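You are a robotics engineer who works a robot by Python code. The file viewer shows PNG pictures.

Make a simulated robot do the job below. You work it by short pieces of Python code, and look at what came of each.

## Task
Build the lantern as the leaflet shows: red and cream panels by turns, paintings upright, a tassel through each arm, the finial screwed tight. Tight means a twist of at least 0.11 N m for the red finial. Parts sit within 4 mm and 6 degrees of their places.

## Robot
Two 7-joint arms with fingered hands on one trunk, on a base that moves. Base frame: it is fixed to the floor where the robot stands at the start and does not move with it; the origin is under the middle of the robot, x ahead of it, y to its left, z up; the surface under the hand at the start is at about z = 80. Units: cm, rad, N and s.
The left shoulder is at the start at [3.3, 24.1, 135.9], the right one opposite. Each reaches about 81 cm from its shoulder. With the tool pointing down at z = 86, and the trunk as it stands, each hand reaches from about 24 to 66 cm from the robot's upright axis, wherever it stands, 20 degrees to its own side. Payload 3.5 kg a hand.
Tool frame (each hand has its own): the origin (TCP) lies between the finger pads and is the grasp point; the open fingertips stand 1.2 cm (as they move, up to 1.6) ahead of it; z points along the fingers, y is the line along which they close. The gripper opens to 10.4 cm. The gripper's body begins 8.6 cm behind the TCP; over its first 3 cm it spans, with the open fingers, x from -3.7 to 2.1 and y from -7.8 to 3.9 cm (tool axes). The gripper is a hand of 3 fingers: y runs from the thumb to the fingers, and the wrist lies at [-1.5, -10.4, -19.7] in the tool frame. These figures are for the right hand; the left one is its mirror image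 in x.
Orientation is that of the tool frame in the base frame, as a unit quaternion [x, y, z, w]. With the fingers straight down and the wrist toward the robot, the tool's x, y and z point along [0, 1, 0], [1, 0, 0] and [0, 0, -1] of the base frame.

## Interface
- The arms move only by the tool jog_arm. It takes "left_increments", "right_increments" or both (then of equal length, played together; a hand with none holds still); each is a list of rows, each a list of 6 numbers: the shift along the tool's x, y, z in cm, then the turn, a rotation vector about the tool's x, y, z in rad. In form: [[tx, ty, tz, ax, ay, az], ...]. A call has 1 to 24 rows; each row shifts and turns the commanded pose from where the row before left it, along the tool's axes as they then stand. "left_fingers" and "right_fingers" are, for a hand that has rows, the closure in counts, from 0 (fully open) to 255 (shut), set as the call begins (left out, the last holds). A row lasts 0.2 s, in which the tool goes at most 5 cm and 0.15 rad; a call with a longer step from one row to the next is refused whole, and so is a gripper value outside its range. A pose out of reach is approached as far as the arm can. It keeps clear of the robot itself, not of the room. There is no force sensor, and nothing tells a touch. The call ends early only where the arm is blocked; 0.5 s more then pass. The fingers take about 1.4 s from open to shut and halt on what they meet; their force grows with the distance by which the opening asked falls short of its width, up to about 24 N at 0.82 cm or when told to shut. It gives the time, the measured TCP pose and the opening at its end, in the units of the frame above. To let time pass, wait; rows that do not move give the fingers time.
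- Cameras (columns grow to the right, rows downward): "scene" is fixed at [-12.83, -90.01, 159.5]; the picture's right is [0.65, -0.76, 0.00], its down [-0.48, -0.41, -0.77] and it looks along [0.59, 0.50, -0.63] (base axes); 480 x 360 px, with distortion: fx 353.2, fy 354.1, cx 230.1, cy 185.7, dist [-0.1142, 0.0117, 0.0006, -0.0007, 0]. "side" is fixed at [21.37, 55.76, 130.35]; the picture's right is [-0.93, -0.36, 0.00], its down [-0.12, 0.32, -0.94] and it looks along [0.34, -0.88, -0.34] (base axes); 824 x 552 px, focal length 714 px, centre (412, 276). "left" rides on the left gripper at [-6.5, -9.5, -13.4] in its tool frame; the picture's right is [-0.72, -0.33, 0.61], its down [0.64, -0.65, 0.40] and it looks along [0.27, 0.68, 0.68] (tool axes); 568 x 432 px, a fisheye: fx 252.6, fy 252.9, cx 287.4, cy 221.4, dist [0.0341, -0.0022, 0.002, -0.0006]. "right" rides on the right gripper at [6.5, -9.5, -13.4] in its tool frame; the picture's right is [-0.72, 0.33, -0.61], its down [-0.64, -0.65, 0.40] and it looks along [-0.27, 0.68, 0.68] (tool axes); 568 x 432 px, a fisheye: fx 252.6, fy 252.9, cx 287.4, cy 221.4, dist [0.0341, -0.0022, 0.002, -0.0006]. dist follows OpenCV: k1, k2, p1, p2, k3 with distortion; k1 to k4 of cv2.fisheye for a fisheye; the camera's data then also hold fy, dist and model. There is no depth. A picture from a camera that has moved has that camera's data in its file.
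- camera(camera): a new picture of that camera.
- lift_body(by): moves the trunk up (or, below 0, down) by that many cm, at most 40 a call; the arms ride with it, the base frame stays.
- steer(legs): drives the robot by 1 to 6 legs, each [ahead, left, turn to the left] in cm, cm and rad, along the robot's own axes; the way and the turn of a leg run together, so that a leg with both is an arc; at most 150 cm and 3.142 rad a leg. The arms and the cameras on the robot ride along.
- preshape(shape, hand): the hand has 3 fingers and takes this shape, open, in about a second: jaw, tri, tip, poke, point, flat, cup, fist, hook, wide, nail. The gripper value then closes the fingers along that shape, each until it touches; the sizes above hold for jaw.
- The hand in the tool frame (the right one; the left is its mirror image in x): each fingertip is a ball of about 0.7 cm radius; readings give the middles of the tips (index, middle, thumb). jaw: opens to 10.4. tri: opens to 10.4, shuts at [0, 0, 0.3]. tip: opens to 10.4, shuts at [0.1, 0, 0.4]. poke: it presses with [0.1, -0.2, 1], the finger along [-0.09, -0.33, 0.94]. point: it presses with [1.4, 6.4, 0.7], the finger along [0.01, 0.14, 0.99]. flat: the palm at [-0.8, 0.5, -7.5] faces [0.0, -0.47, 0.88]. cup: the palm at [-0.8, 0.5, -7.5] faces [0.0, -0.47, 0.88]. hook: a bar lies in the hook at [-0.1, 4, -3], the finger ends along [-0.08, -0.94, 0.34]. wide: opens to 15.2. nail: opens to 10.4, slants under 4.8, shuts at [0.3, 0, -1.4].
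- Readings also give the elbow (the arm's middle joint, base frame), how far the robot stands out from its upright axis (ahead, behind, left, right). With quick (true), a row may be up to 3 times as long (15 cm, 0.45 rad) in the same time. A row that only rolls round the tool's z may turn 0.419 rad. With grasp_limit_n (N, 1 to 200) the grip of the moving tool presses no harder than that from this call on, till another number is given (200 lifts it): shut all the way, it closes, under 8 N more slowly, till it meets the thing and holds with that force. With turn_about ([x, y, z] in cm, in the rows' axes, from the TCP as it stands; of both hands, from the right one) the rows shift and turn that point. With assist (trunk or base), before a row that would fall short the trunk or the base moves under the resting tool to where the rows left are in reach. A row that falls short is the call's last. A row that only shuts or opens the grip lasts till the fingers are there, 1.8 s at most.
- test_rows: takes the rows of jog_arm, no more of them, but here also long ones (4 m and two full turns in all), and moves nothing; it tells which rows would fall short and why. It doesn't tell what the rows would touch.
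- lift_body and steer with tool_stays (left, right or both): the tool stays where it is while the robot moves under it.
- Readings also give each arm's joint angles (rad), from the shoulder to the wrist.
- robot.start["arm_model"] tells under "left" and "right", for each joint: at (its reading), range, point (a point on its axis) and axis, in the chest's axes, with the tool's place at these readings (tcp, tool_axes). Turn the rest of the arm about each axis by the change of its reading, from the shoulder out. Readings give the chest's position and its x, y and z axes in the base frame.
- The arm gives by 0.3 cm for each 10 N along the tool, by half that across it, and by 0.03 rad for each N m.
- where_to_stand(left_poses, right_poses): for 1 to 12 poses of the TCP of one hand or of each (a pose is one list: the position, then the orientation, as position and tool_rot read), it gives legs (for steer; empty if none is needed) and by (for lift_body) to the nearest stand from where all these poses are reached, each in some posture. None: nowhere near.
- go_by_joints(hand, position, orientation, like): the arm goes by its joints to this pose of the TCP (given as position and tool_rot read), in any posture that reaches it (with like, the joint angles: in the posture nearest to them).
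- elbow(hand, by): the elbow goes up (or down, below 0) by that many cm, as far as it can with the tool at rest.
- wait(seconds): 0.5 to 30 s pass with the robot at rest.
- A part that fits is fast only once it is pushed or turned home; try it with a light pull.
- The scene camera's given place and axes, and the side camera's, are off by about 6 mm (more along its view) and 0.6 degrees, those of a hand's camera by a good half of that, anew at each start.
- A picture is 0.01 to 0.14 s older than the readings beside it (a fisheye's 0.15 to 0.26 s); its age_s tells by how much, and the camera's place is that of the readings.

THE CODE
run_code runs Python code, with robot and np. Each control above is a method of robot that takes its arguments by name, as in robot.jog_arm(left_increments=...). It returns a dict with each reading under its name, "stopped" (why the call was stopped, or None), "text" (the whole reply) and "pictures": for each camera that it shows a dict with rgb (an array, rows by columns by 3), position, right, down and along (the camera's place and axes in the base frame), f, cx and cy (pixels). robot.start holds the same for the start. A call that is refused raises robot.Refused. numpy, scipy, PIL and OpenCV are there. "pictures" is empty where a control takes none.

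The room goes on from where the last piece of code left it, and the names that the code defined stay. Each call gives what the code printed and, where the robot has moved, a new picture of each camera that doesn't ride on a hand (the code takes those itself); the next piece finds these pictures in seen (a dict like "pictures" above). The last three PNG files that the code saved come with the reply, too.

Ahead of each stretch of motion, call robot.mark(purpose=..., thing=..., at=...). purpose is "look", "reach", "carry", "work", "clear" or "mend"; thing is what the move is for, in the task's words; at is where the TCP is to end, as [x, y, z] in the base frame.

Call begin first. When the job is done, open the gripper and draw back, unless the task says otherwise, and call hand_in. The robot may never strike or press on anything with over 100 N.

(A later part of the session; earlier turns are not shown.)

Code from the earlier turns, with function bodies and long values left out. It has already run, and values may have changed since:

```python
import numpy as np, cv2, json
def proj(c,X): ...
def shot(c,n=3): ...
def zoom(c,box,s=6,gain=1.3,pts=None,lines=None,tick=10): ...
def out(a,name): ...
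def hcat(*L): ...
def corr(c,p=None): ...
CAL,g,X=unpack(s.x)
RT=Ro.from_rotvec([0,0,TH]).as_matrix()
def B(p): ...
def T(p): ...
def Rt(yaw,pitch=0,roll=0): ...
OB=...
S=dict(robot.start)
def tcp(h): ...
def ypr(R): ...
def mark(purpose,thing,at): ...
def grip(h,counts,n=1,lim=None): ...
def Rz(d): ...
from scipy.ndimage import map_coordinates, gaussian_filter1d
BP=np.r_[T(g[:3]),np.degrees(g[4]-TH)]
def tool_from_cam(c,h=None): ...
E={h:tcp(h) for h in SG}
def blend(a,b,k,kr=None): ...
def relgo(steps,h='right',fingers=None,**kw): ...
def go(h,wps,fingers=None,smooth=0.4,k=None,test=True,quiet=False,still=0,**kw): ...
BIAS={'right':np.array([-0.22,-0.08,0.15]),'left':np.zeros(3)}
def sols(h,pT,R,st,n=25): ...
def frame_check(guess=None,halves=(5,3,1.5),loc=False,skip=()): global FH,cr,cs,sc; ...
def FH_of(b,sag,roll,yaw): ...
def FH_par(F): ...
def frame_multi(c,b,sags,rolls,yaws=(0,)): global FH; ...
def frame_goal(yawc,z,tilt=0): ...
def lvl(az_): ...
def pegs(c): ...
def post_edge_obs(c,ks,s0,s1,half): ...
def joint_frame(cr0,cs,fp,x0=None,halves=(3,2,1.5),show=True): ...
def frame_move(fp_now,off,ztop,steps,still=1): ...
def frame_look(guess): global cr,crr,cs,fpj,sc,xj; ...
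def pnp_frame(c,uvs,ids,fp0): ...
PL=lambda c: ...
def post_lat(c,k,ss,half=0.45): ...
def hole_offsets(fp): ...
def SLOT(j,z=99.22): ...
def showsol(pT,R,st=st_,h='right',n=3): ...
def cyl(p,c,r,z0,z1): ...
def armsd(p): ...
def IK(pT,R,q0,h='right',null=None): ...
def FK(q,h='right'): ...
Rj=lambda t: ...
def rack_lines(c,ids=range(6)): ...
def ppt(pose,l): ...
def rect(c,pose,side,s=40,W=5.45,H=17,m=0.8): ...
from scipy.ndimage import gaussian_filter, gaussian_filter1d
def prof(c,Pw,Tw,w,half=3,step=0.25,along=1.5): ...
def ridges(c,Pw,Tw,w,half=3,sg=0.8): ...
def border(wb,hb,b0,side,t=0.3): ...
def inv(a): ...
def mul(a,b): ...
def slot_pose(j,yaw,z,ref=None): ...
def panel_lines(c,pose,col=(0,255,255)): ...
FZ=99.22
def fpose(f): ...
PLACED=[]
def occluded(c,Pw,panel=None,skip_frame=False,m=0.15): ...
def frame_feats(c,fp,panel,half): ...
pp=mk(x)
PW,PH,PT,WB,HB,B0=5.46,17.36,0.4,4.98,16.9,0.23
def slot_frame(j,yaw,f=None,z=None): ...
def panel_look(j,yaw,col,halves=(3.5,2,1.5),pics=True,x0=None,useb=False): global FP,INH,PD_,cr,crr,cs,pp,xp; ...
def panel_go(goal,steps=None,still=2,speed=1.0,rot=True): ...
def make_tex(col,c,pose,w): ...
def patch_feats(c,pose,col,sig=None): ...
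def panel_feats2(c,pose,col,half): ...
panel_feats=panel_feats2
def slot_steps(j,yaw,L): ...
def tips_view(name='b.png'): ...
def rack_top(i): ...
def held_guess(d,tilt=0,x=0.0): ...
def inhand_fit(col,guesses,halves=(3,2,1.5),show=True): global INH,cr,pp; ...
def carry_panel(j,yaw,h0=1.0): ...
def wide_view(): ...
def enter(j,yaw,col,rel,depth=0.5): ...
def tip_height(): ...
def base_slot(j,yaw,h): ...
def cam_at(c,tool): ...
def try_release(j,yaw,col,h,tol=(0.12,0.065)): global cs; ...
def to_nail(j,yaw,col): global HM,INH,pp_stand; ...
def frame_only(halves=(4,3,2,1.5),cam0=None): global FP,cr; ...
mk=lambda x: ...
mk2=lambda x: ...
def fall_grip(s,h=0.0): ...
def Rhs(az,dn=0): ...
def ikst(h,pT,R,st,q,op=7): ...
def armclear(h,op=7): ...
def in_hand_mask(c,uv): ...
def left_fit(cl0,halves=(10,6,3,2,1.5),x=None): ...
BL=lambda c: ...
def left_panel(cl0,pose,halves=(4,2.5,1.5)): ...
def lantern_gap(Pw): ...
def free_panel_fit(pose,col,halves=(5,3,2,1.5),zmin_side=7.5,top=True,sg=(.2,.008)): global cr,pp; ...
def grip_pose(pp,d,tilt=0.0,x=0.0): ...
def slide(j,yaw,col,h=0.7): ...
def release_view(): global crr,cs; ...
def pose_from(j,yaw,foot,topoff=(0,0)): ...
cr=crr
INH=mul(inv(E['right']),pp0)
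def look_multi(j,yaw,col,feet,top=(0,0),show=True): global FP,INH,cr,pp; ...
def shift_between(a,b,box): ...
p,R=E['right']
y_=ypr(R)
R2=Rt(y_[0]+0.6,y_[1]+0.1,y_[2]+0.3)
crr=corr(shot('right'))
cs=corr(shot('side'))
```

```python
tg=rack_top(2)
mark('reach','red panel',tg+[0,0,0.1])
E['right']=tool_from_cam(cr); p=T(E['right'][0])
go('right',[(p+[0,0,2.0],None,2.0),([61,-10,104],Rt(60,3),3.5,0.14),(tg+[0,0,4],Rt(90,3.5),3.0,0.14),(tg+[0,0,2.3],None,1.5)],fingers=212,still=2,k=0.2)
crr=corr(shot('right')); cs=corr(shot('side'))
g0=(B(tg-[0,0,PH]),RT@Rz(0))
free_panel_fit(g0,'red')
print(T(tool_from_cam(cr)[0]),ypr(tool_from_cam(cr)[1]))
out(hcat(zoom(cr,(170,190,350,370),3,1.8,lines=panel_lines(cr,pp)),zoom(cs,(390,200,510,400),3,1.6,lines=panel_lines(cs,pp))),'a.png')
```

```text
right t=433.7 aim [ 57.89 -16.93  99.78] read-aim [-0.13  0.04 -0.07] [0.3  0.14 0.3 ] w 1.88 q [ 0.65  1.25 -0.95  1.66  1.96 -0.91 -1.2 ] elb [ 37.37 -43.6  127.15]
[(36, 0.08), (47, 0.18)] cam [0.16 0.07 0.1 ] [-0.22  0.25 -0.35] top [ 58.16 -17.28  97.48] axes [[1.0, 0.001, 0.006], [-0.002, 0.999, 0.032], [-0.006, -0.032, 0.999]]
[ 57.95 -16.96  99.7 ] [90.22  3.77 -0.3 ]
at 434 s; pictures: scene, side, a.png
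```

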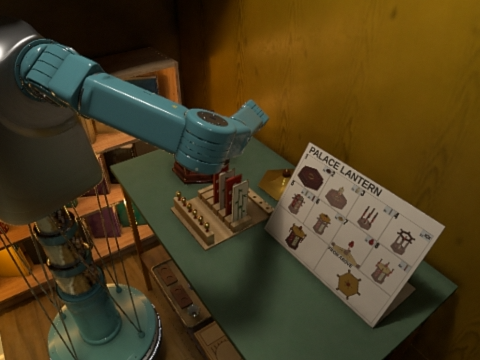

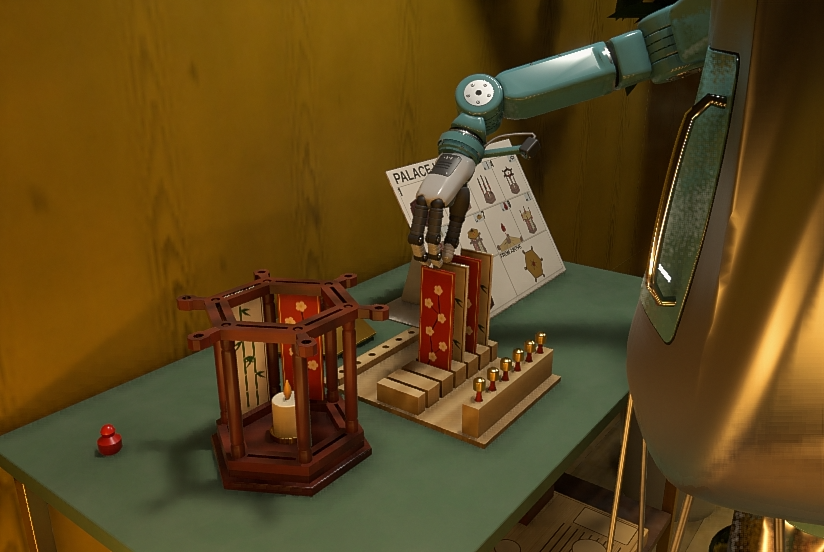

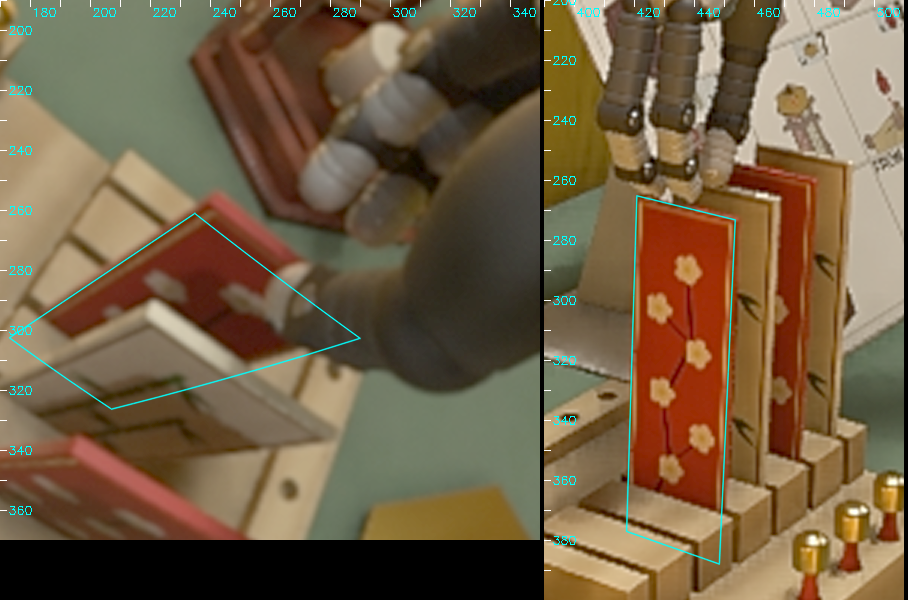

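```python
L=[(l,(0,255,0)) for l in rack_lines(crr,range(2,5))]
out(hcat(zoom(cr,(200,240,310,345),6,1.8,lines=panel_lines(cr,pp)),zoom(crr,(200,240,310,345),6,1.8,lines=L+panel_lines(crr,g0))),'a.png')
print(T(X['N2f']),T(X['N2b']))
```

```text
[ 55.13 -16.91  97.63] [ 60.64 -16.95  97.54]
at 434 s; pictures: a.png
```

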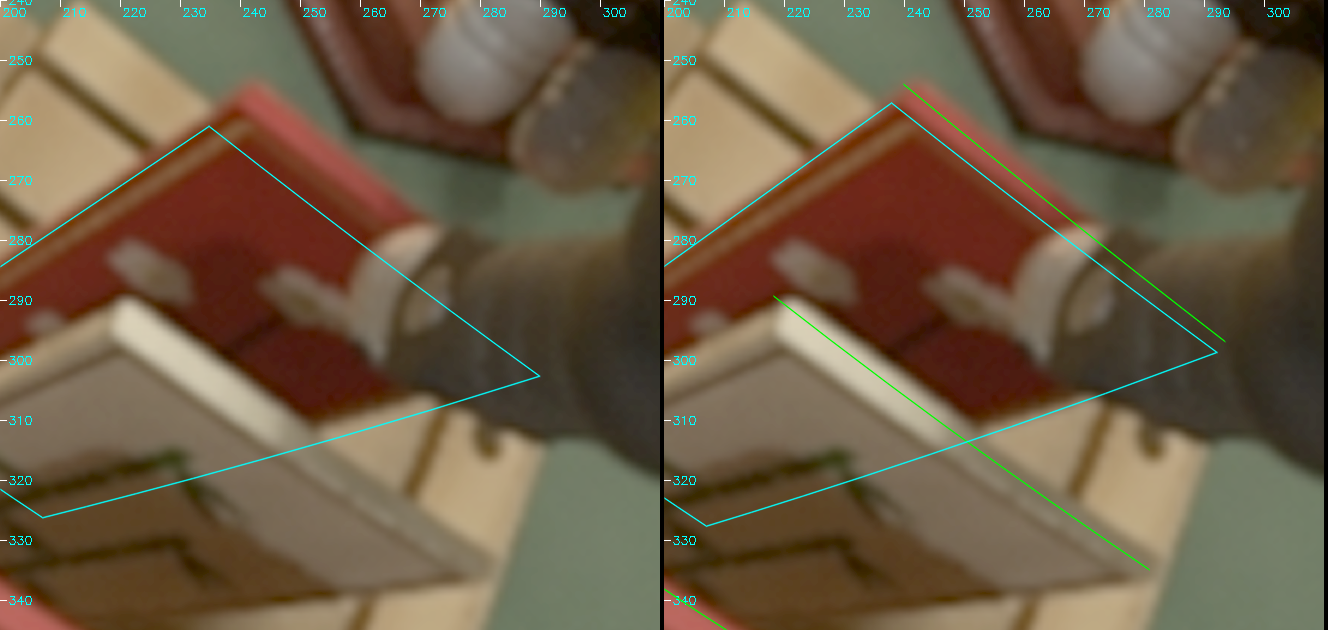

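```python
tv=tool_from_cam(crr); print(T(tv[0]),ypr(tv[1])); E['right']=blend(E['right'],tv,0.6)
go('right',[(tg+[0,0,0.12],Rt(90,3.5),1.2)],smooth=0.3,still=1,k=0,fingers=228)
crr=corr(shot('right')); cs=corr(shot('side')); tv=tool_from_cam(crr); print(T(tv[0]),ypr(tv[1]))
L=[(l,(0,255,0)) for l in rack_lines(crr,range(2,5))]
out(hcat(zoom(crr,(200,220,310,325),6,1.8,lines=L+panel_lines(crr,g0)),zoom(cs,(405,230,475,300),8,1.6,lines=panel_lines(cs,g0))),'a.png')
```

```text
[ 57.65 -17.01  99.66] [90.22  3.86  0.18]
right t=435.2 aim [ 57.89 -16.93  97.6 ] read-aim [-0.11  0.08  0.2 ] [0.3  0.14 0.3 ] w 1.08 q [ 0.62  1.22 -0.96  1.62  1.96 -0.89 -1.24] elb [ 37.72 -43.12 126.42]
[ 57.82 -16.96  97.71] [90.19  3.86  0.04]
at 435 s; pictures: scene, side, a.png
```

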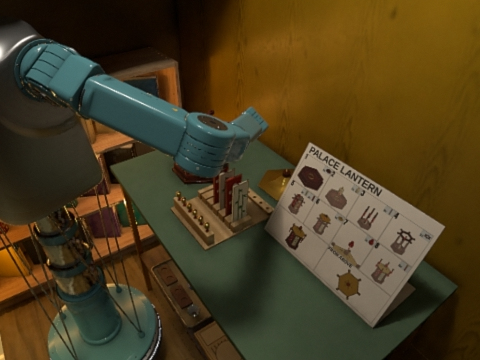

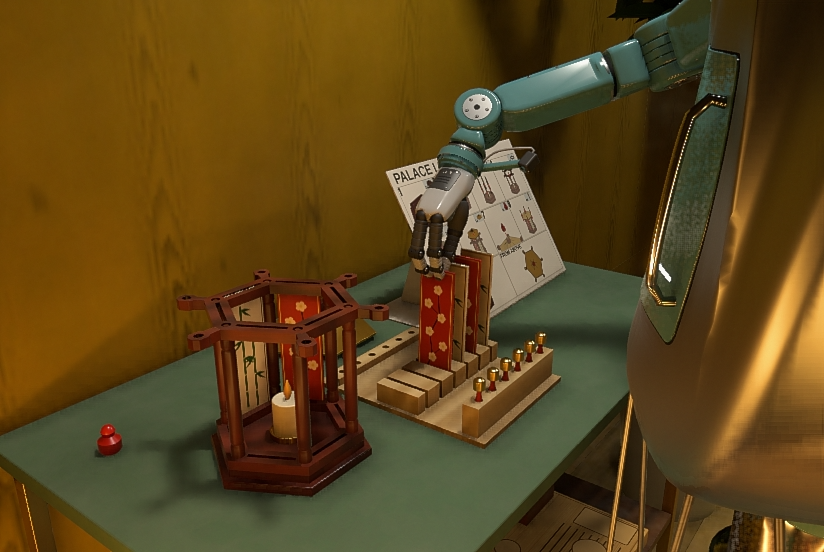

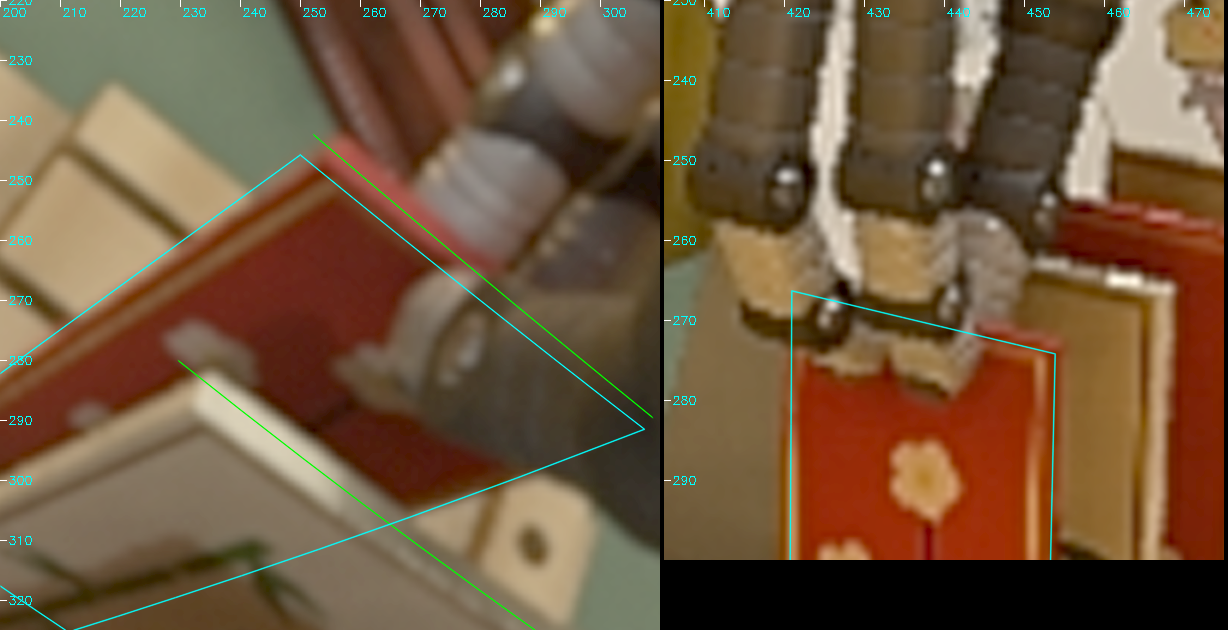

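```python
crr=corr(shot('right')); cs=corr(shot('side'))
for dd in ([0,0,0],[0.15,0.1,0],[0.1,0.05,-0.2]):
    free_panel_fit((g0[0]+B(dd),g0[1]),'red',halves=(2,1.5,1.2))
    tv=tool_from_cam(cr); print('   tool',T(tv[0]),'top in tool',ppt(mul(inv(tv),pp),[0,0,PH])[0])
out(hcat(zoom(cr,(200,220,310,325),6,1.8,lines=panel_lines(cr,pp)),zoom(cs,(405,230,475,300),8,1.6,lines=panel_lines(cs,pp))),'a.png'); tips_view()
```

```text
[(34, 0.07), (40, 0.1)] cam [-0.11  0.02  0.1 ] [ 0.04 -0.04 -0.24] top [ 58.06 -17.01  97.6 ] axes [[1.0, -0.001, 0.001], [0.001, 1.0, 0.024], [-0.001, -0.024, 1.0]]
   tool [ 57.78 -16.93  97.57] top in tool [-0.28 -0.08 -0.04]
[(34, 0.07), (40, 0.1)] cam [-0.11  0.03  0.1 ] [ 0.04 -0.03 -0.25] top [ 58.05 -17.01  97.6 ] axes [[1.0, -0.001, 0.001], [0.001, 1.0, 0.025], [-0.001, -0.025, 1.0]]
   tool [ 57.78 -16.93  97.56] top in tool [-0.27 -0.08 -0.04]
[(31, 0.05), (42, 0.25)] cam [0.06 0.03 0.03] [-0.12  0.13 -0.18] top [ 58.15 -17.16  97.18] axes [[1.0, 0.009, 0.003], [-0.009, 1.0, 0.026], [-0.003, -0.026, 1.0]]
   tool [ 57.94 -16.95  97.73] top in tool [-0.2  -0.25  0.53]
tips in panel frame (from top) [[-0.77  1.2   0.33]
 [ 0.93  1.18  0.25]
 [-0.24 -0.35  0.49]] over frame [-1.68 -1.76 -1.56]
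at 435 s; pictures: a.png, b.png
```

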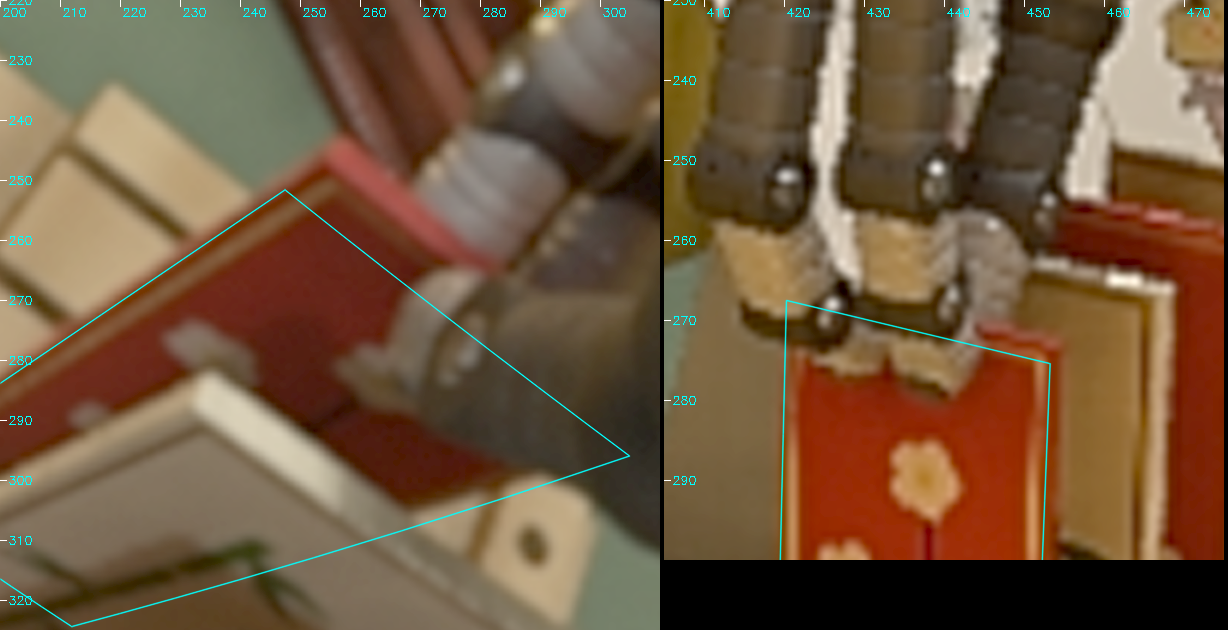

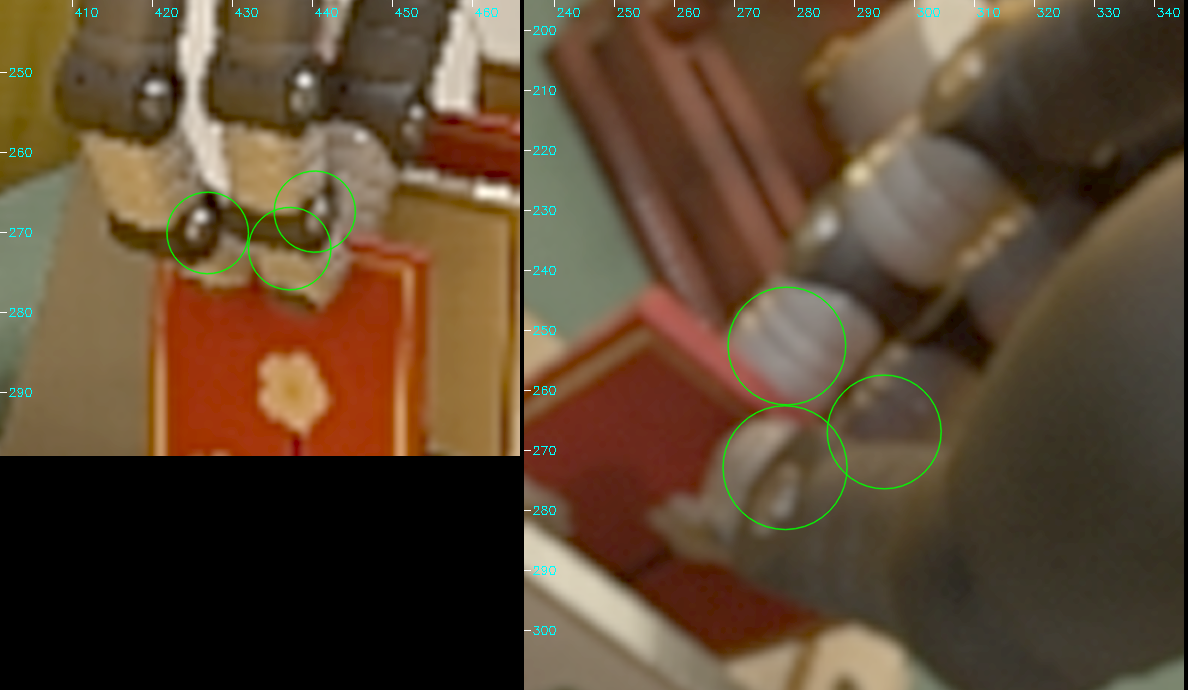

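```python
free_panel_fit(g0,'red',halves=(2,1.5,1.2)); tv=tool_from_cam(cr); print(S['right_fingertips'],S['right_gripper_width'],ypr(tv[1]))
r_=robot.camera(camera='right'); print(r_['text'][:900])
out(hcat(zoom(cr,(200,220,340,325),6,1.8,lines=panel_lines(cr,pp)),zoom(cs,(405,230,475,300),8,1.6,lines=panel_lines(cs,pp))),'a.png')
```

```text
[(34, 0.07), (40, 0.1)] cam [-0.11  0.02  0.1 ] [ 0.04 -0.04 -0.24] top [ 58.06 -17.01  97.6 ] axes [[1.0, -0.001, 0.001], [0.001, 1.0, 0.024], [-0.001, -0.024, 1.0]]
[[0.57, 0.96, 0.25], [-1.13, 0.95, 0.33], [0.04, -0.58, 0.03]] 1.08 [90.39  3.8  -0.11]
taken
at 435 s; pictures: a.png
```

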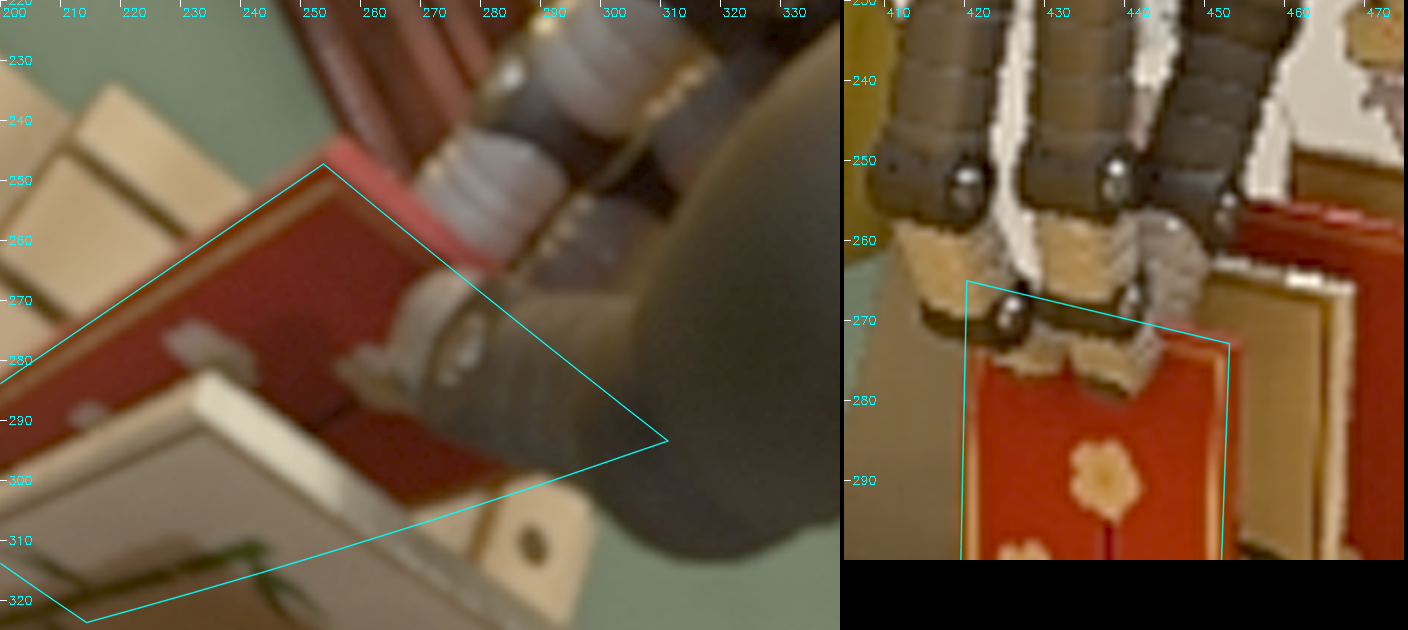

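```python
pp0=pp; E['right']=tv
relgo([[0.22,-0.06,0.1],[0,0,0]],fingers=208)
crr=corr(shot('right')); cs=corr(shot('side'))
free_panel_fit(pp0,'red',halves=(2,1.5,1.2)); tv=tool_from_cam(cr); print('   tool',T(tv[0]),ypr(tv[1]),'top in tool',ppt(mul(inv(tv),pp),[0,0,PH])[0],S['right_fingertips'])
out(hcat(zoom(cr,(200,220,340,325),6,1.8,lines=panel_lines(cr,pp)),zoom(cs,(405,230,475,300),8,1.6,lines=panel_lines(cs,pp))),'a.png')
```

```text
right t=436.1 aim [ 58.   -16.99  97.67] read-aim [ 0.05 -0.08  0.22] w 1.79 [[0.58, 1.37, 0.18], [-1.11, 1.33, 0.33], [-0.03, -0.95, 0.1]]
[(34, 0.05), (40, 0.13)] cam [-0.04  0.01 -0.09] [-0.2  -0.1   0.02] top [ 58.06 -17.21  97.58] axes [[1.0, 0.008, 0.006], [-0.008, 0.999, 0.039], [-0.006, -0.039, 0.999]]
   tool [ 58.12 -17.24  97.74] [90.17  3.72  0.02] top in tool [0.06 0.02 0.16] [[0.58, 1.37, 0.18], [-1.11, 1.33, 0.33], [-0.03, -0.95, 0.1]]
at 436 s; pictures: scene, side, a.png
```

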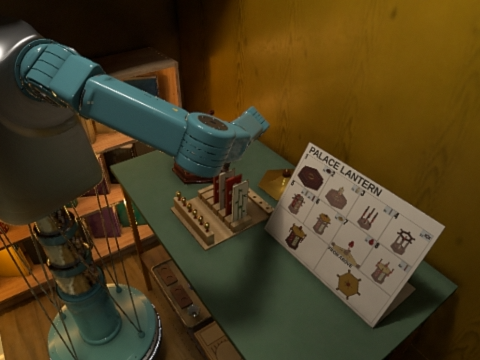

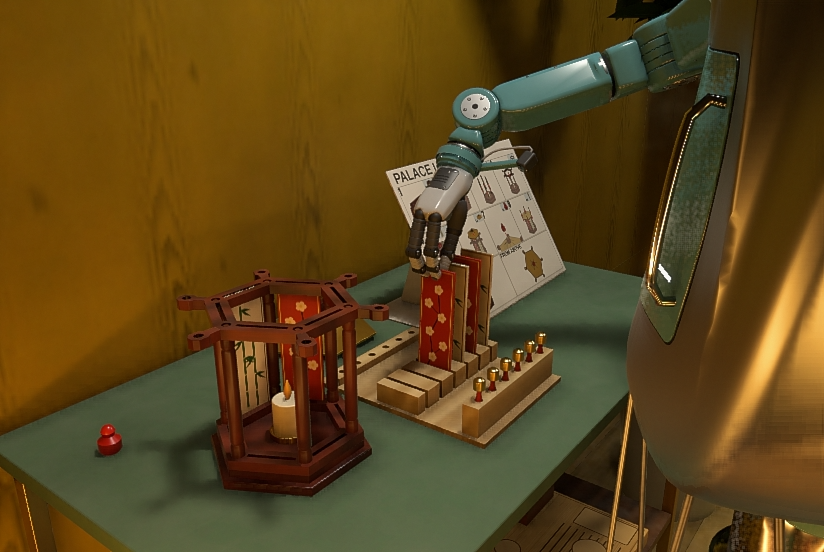

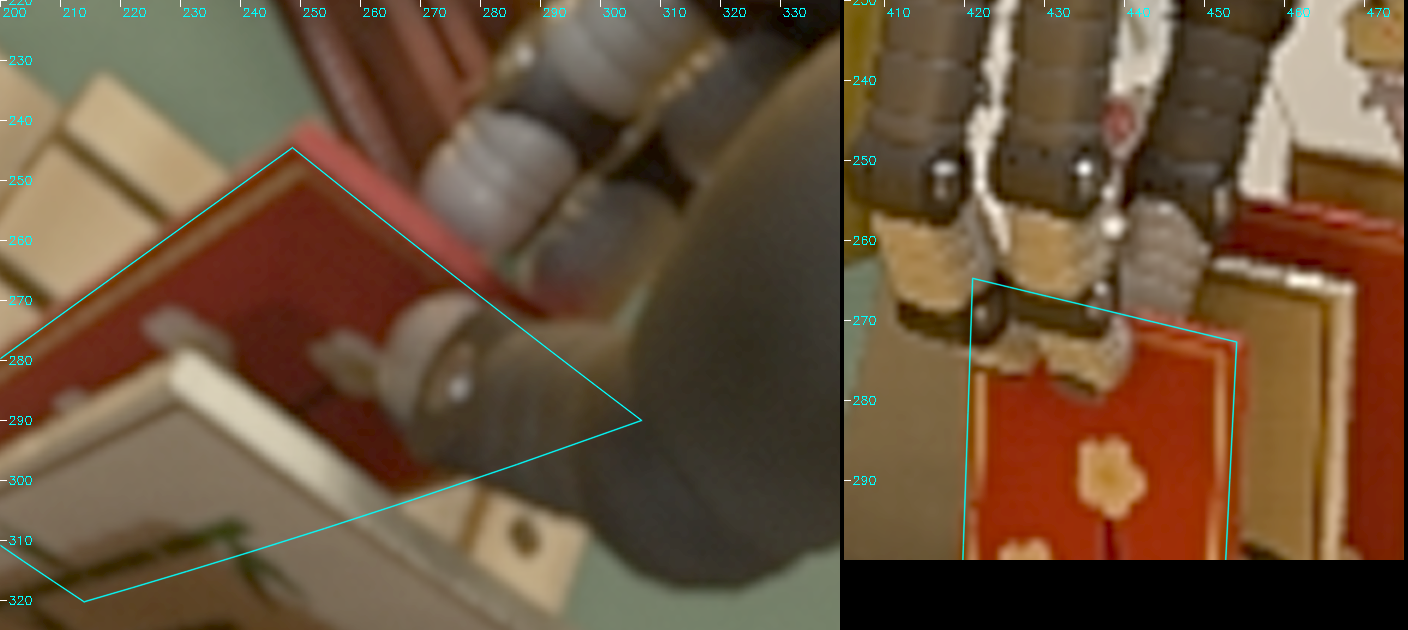

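```python
E['right']=tool_from_cam(cr)
relgo([[-0.03,0.05,-0.25]])
grip('right',253,n=2)
mark('carry','red panel',T(mul(slot_frame(1,58.8,z=FZ+1.0),inv(held_guess(0,0)))[0]))
p=T(E['right'][0])
go('right',[(p+[0,0,1.5],None,1.0),(p+[0,0.1,5],None,2.2)],still=2,k=0)
crr=corr(shot('right')); cs=corr(shot('side'))
DP=inhand_fit('red',[held_guess(d,t) for d in (0,) for t in (-6,-3,0,3,6)],halves=(2,1.5,1.2)); print(S['right_fingertips'],T(pp[0]),T(pp[1][:,2]))
out(hcat(zoom(cr,(160,200,340,360),4,1.8,lines=panel_lines(cr,pp)),zoom(cs,(400,200,480,380),4,1.6,lines=panel_lines(cs,pp))),'a.png')
```

```text
right t=436.9 aim [ 58.09 -17.19  97.49] read-aim [0.13 0.25 0.23] w 1.94 [[0.57, 1.6, 0.41], [-1.13, 1.74, 0.42], [0.01, -1.69, 0.3]]
right t=438.4 width 0.0 [[0.56, 0.53, 0.39], [-1.07, 0.65, 0.3], [-0.02, -0.67, 0.3]]
right t=440.2 aim [ 58.09 -17.09 102.49] read-aim [-0.07  0.21  0.02] [-0.04  0.1   0.13] w 0.0 q [ 0.71  1.29 -0.96  1.7   1.97 -0.95 -1.15] elb [ 37.4  -44.16 128.87]
125 [(44, 0.06), (83, 0.09)] top in tool [ 0.03 -0.07 -0.06] foot [-0.47 -1.14 17.26] rot [ 3.57 -1.6  -1.66]
[[0.56, 0.53, 0.39], [-1.0, 0.62, 0.29], [-0.02, -0.67, 0.3]] [ 58.33 -17.09  85.31] [-0.03 -0.    1.  ]
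at 440 s; pictures: scene, side, a.png
```

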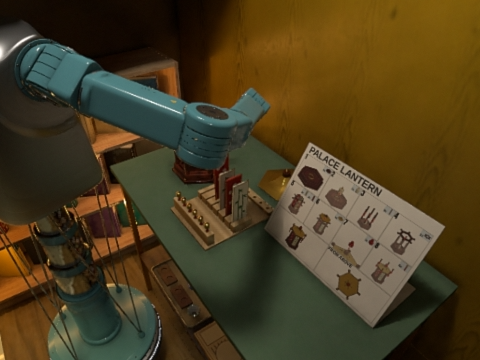

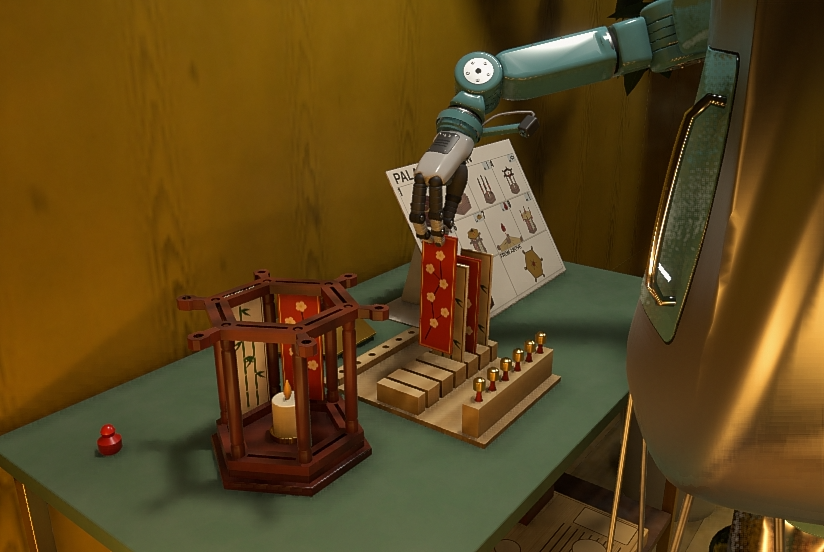

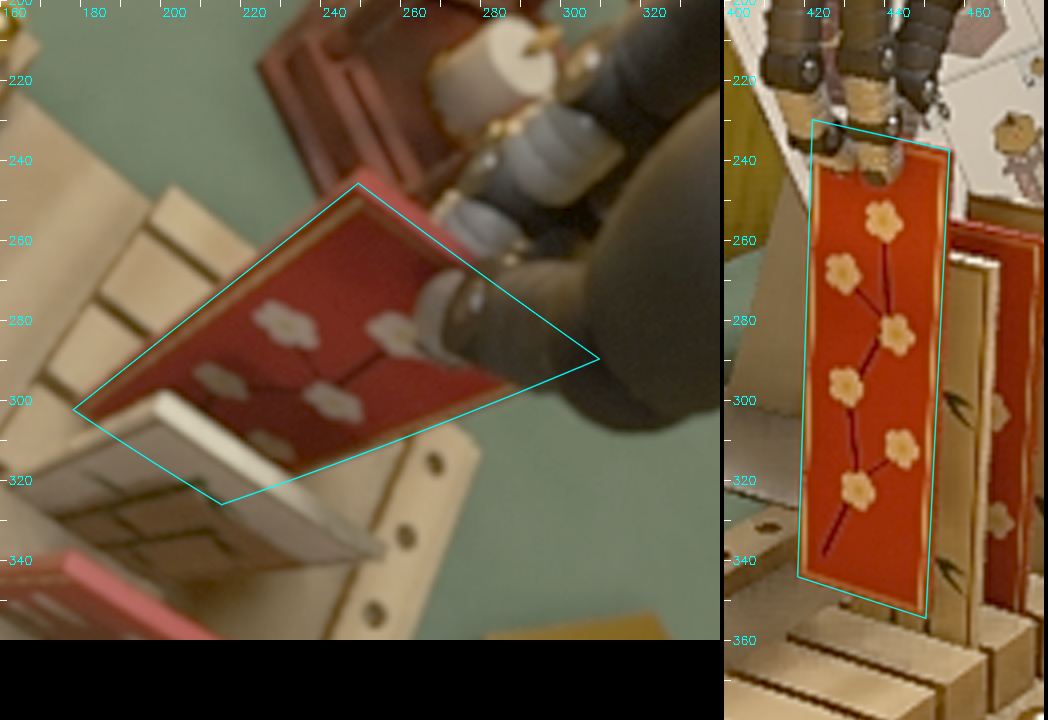

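```python
FP=BP[[0,1,3]]+[0.02,-0.02,0.03]
E['right']=blend(E['right'],tool_from_cam(cr),0.5)
carry_panel(1,58.8)
rel=panel_look(1,58.8,'red')
```

```text
[ 67.03  13.11 117.52] [57.13  3.54  1.66]
right t=444.7 aim [ 67.03  13.11 117.52] read-aim [ 0.16  0.32 -0.  ] [-0.08 -0.42  0.01] w 0.0 q [ 1.34  0.46 -1.11  1.41  1.15 -1.15  0.21] elb [ 49.81 -21.6  129.31]
n/res [(96, 0.21), (125, 0.12), (64, 0.06), (0, 0), (18, 0.11)] cam [ 0.02 -0.24  0.33] [ 0.09  0.18 -0.19] frame [ 0.01 -0.05 -0.15]
bottom vs frame slot (along,normal,up) [0.12 0.52 0.82] sd [0.04 0.05 0.14] rot [-0.14 -0.28  0.01] | crept [-0.05 -0.08  0.11]
at 445 s; pictures: scene, side, a.png
```

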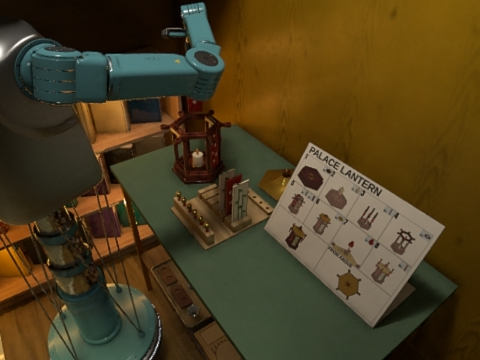

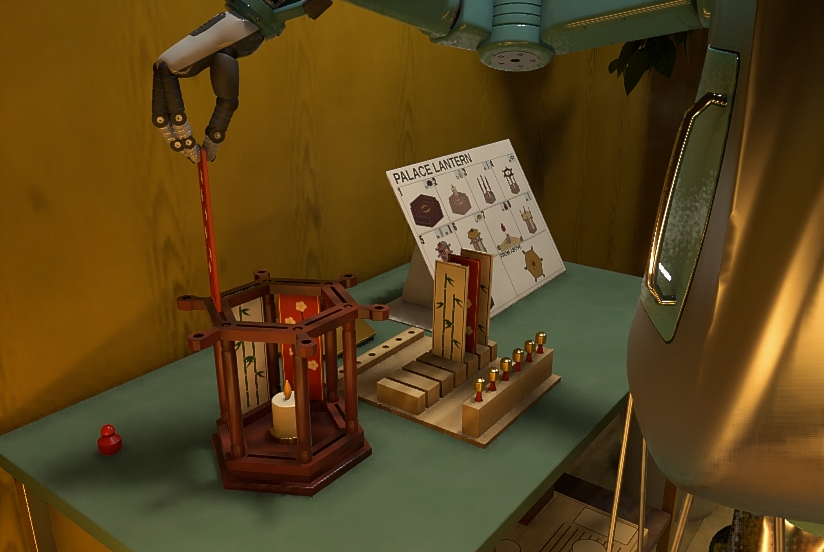

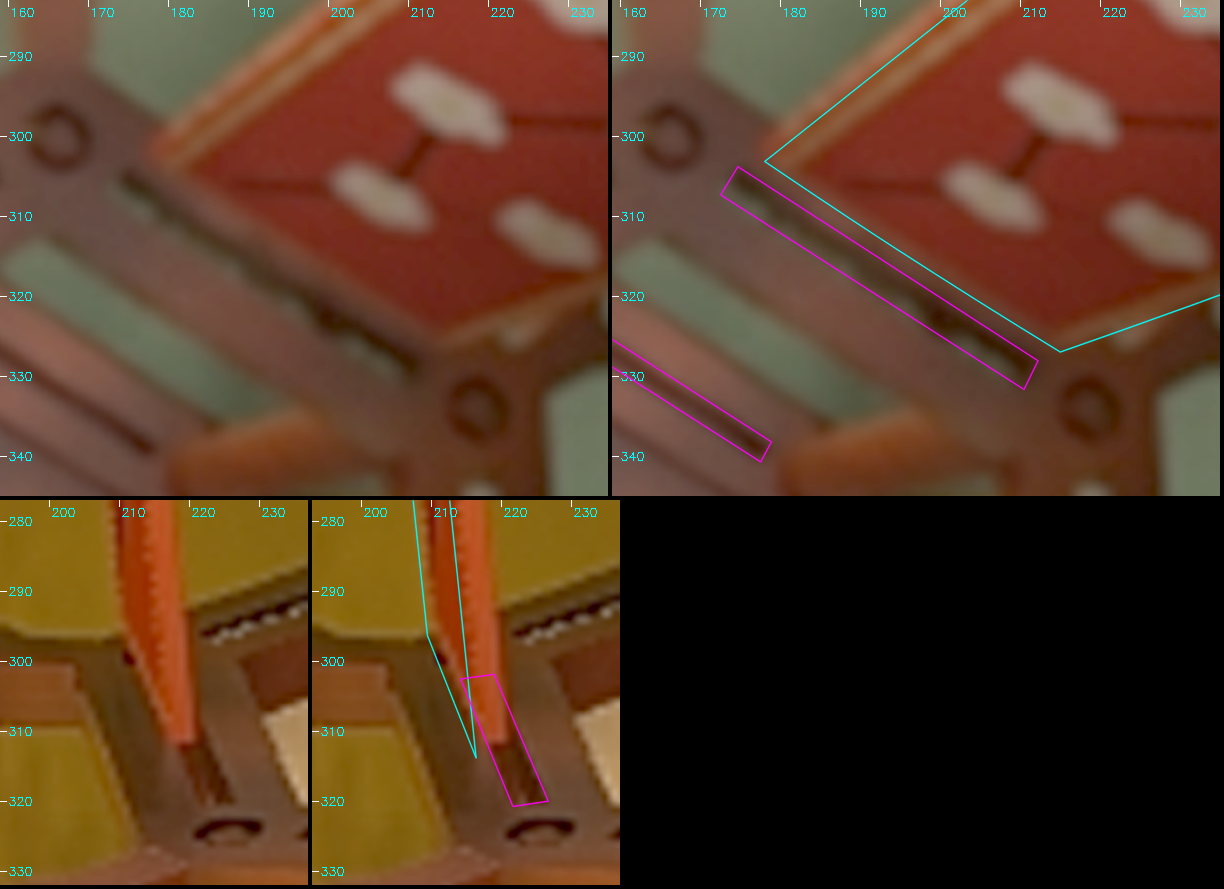

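```python
_pf2=panel_feats
def sil_feats(c,pose,col,half):
    ol=(c['position']-pose[0])@pose[1]; sx=np.sign(ol[0]); sy=np.sign(ol[1]); O=[[],[],[]]
    img=c['rgb'].astype(float); ch=(img[...,0]-1.25*img[...,1]) if col=='red' else (img[...,2]+0.3*img[...,1]-0.3*img[...,0]); ch=gaussian_filter(ch,0.5)
    ctr=lambda z:np.array([0,0,z])
    E_=[(np.array([-sx*PW/2,sy*PT/2,z]),np.array([0,0,1.]),ctr(z)) for z in np.arange(0.6,15.5,0.6)]+[(np.array([sx*PW/2,-sy*PT/2,z]),np.array([0,0,1.]),ctr(z)) for z in np.arange(0.6,15.5,0.6)]
    E_+=[(np.array([sx*PW/2,y,0]),np.array([0,1.,0]),np.array([sx*PW/2,y,1.])) for y in (-0.06,-0.03,0,0.03,0.06)]
    for P_,t,q in E_:
        Pw=ppt(pose,P_)
        if T(Pw)[0][2]<FZ+0.15: continue
        a,b,cc=proj(c,ppt(pose,np.array([P_,P_+0.1*t,q]))); d=(b-a)/np.linalg.norm(b-a); n=np.array([-d[1],d[0]]); n*=-np.sign((cc-a)@n)
        s=np.arange(-half-1,half+1.01,0.1); v=map_coordinates(ch,[a[1]+s*n[1],a[0]+s*n[0]],order=3,mode='nearest'); g=-np.gradient(v,0.1); g[:8]=0; g[-8:]=0
        k=np.argmax(g)
        if g[k]<8 or k<=8 or k>=len(s)-9: continue
        w=np.maximum(g[max(k-8,0):k+9]-0.5*g[k],0); sk=(s[max(k-8,0):k+9]*w).sum()/w.sum()
        O[0].append(P_); O[1].append(a+sk*n); O[2].append(n)
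    return [np.array(O[0]).reshape(-1,3),np.array(O[1]).reshape(-1,2),np.array(O[2]).reshape(-1,2)]
def panel_feats3(c,pose,col,half):
    ol=(c['position']-pose[0])@pose[1]
    if c['name']=='side' and abs(ol[1])/np.linalg.norm(ol)<0.3: return sil_feats(c,pose,col,min(half,2.5))
    return _pf2(c,pose,col,half)
panel_feats=panel_feats3
E['right']=tool_from_cam(cr)
rel=panel_look(1,58.8,'red'); print(T(tool_from_cam(cr)[0]),T(tcp('right')[0]))
```

```text
n/res [(99, 0.2), (125, 0.11), (64, 0.12), (53, 0.11), (18, 0.13)] cam [-0.15 -0.03 -0.04] [-0.05  0.22 -0.12] frame [-0.   -0.06 -0.16]
bottom vs frame slot (along,normal,up) [0.06 0.43 0.99] sd [0.03 0.02 0.04] rot [-0.   -0.51  0.19] | crept [ 0.05 -0.07 -0.19]
[ 67.22  13.55 117.44] [ 67.2   13.43 117.52]
at 445 s; pictures: a.png
```

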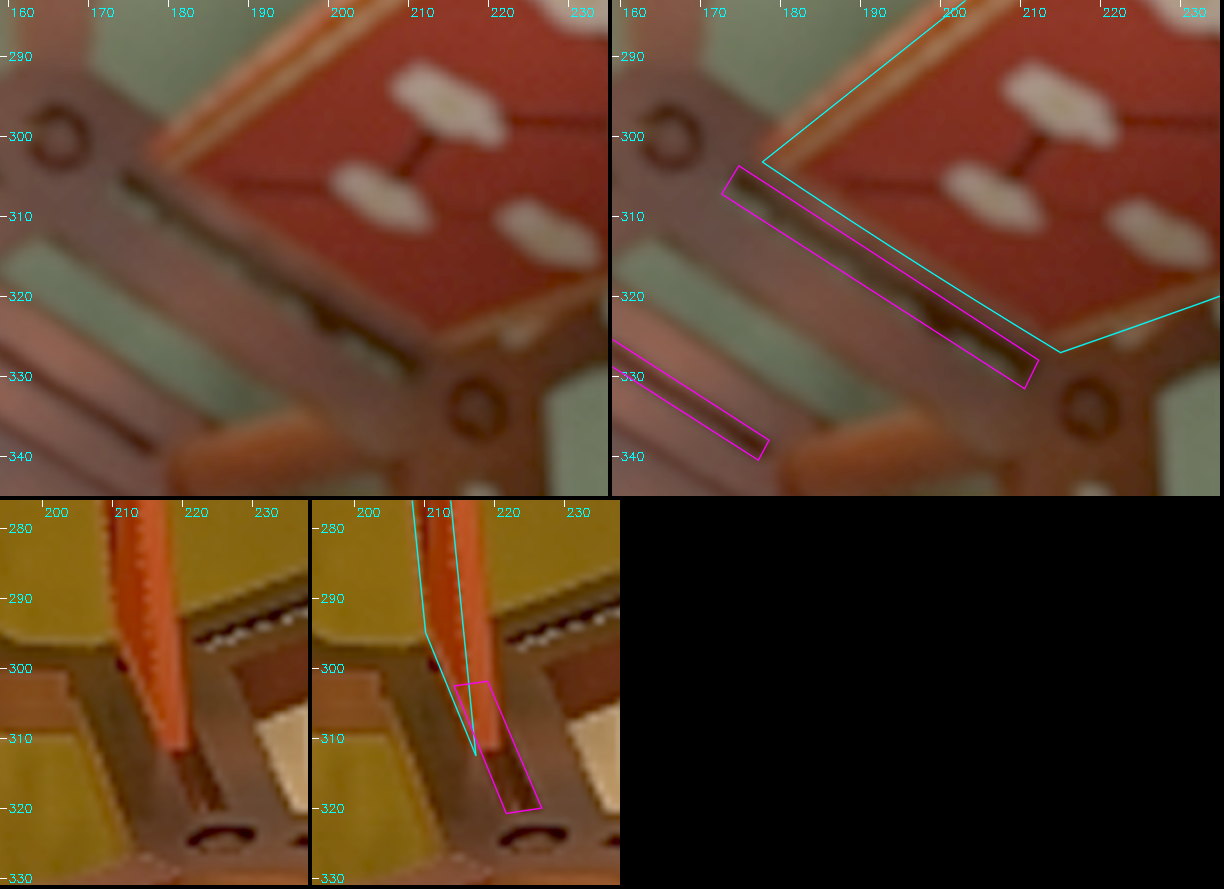

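```python
panel_go(slot_frame(1,58.8,z=FZ+0.3),still=1)
rel=panel_look(1,58.8,'red')
```

```text
right t=445.6 aim [ 67.07  13.14 116.75] read-aim [-0.09 -0.12  0.03] [-0.06  0.16 -0.34] w 0.0 q [ 1.32  0.48 -1.11  1.44  1.15 -1.14  0.22] elb [ 49.96 -22.17 128.86]
n/res [(98, 0.24), (123, 0.12), (65, 0.15), (55, 0.15), (16, 0.13)] cam [-0.24 -0.09 -0.01] [-0.2   0.34  0.04] frame [-0.   -0.06 -0.15]
bottom vs frame slot (along,normal,up) [-0.24 -0.19  0.29] sd [0.03 0.02 0.03] rot [-0.31  0.36  2.22] | crept [ 0.18 -0.18 -0.06]
at 446 s; pictures: scene, side, a.png
```

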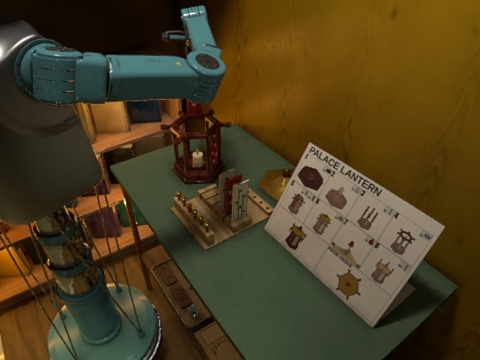

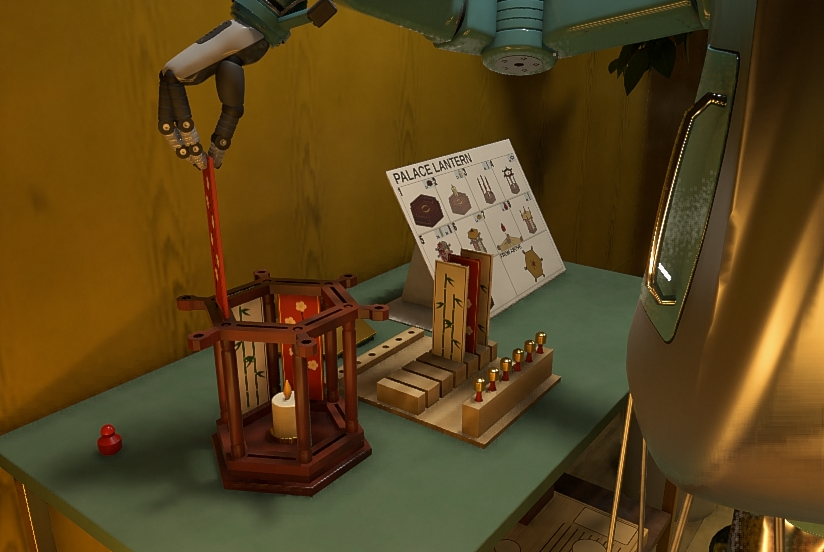

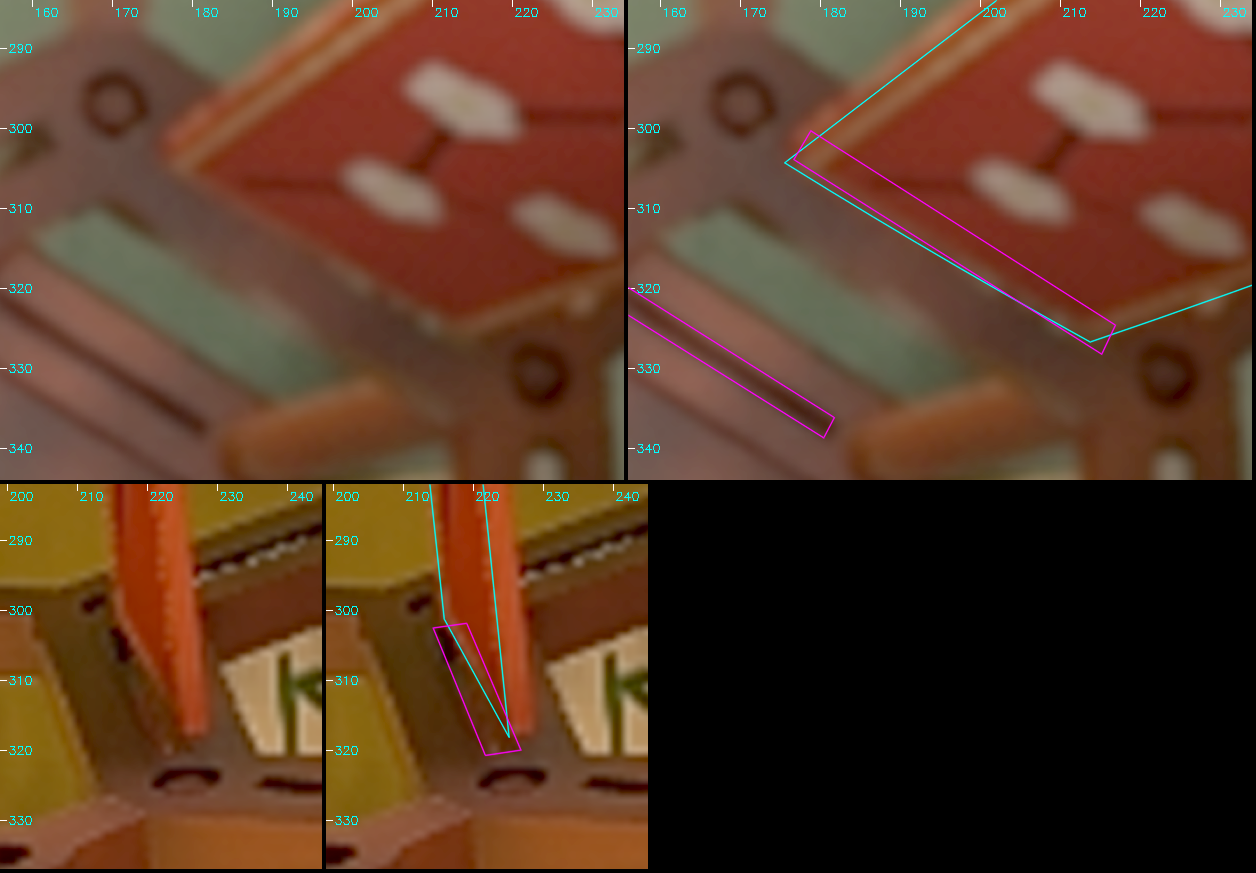

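```python
print(S['right_fingertips'])
tv=tool_from_cam(cr); y_=ypr(tv[1]); E['right']=tv; d=rel[0]
R2=RT@Rz(-1.8)@RT.T@tv[1]
newfoot=ppt((tv[0],R2),INH[0])[0]; tgt=ppt(slot_frame(1,58.8),np.array([-0.03,-0.03,0.27]))[0]
go('right',[(T(tv[0]+tgt-newfoot),R2,1.0,0.05)],smooth=0.2,still=2,k=0)
rel=panel_look(1,58.8,'red'); print(S['right_fingertips'])
```

```text
[[0.61, 0.39, 0.33], [-1.1, 0.58, 0.4], [0.0, -0.81, 0.26]]
right t=446.5 aim [ 67.21  13.2  116.67] read-aim [ 0.05 -0.14  0.15] [0.06 0.68 0.14] w 0.0 q [ 1.32  0.48 -1.11  1.43  1.13 -1.15  0.26] elb [ 49.81 -21.83 129.35]
n/res [(97, 0.22), (124, 0.12), (66, 0.11), (54, 0.11), (17, 0.14)] cam [ 0.03 -0.07  0.  ] [-0.31 -0.06 -0.13] frame [ 0.   -0.06 -0.16]
bottom vs frame slot (along,normal,up) [ 0.03 -0.14  0.28] sd [0.03 0.02 0.04] rot [-0.62  0.22  0.5 ] | crept [-0.01  0.01  0.01]
[[0.61, 0.39, 0.33], [-1.1, 0.58, 0.4], [0.0, -0.81, 0.26]]
at 447 s; pictures: scene, side, a.png
```

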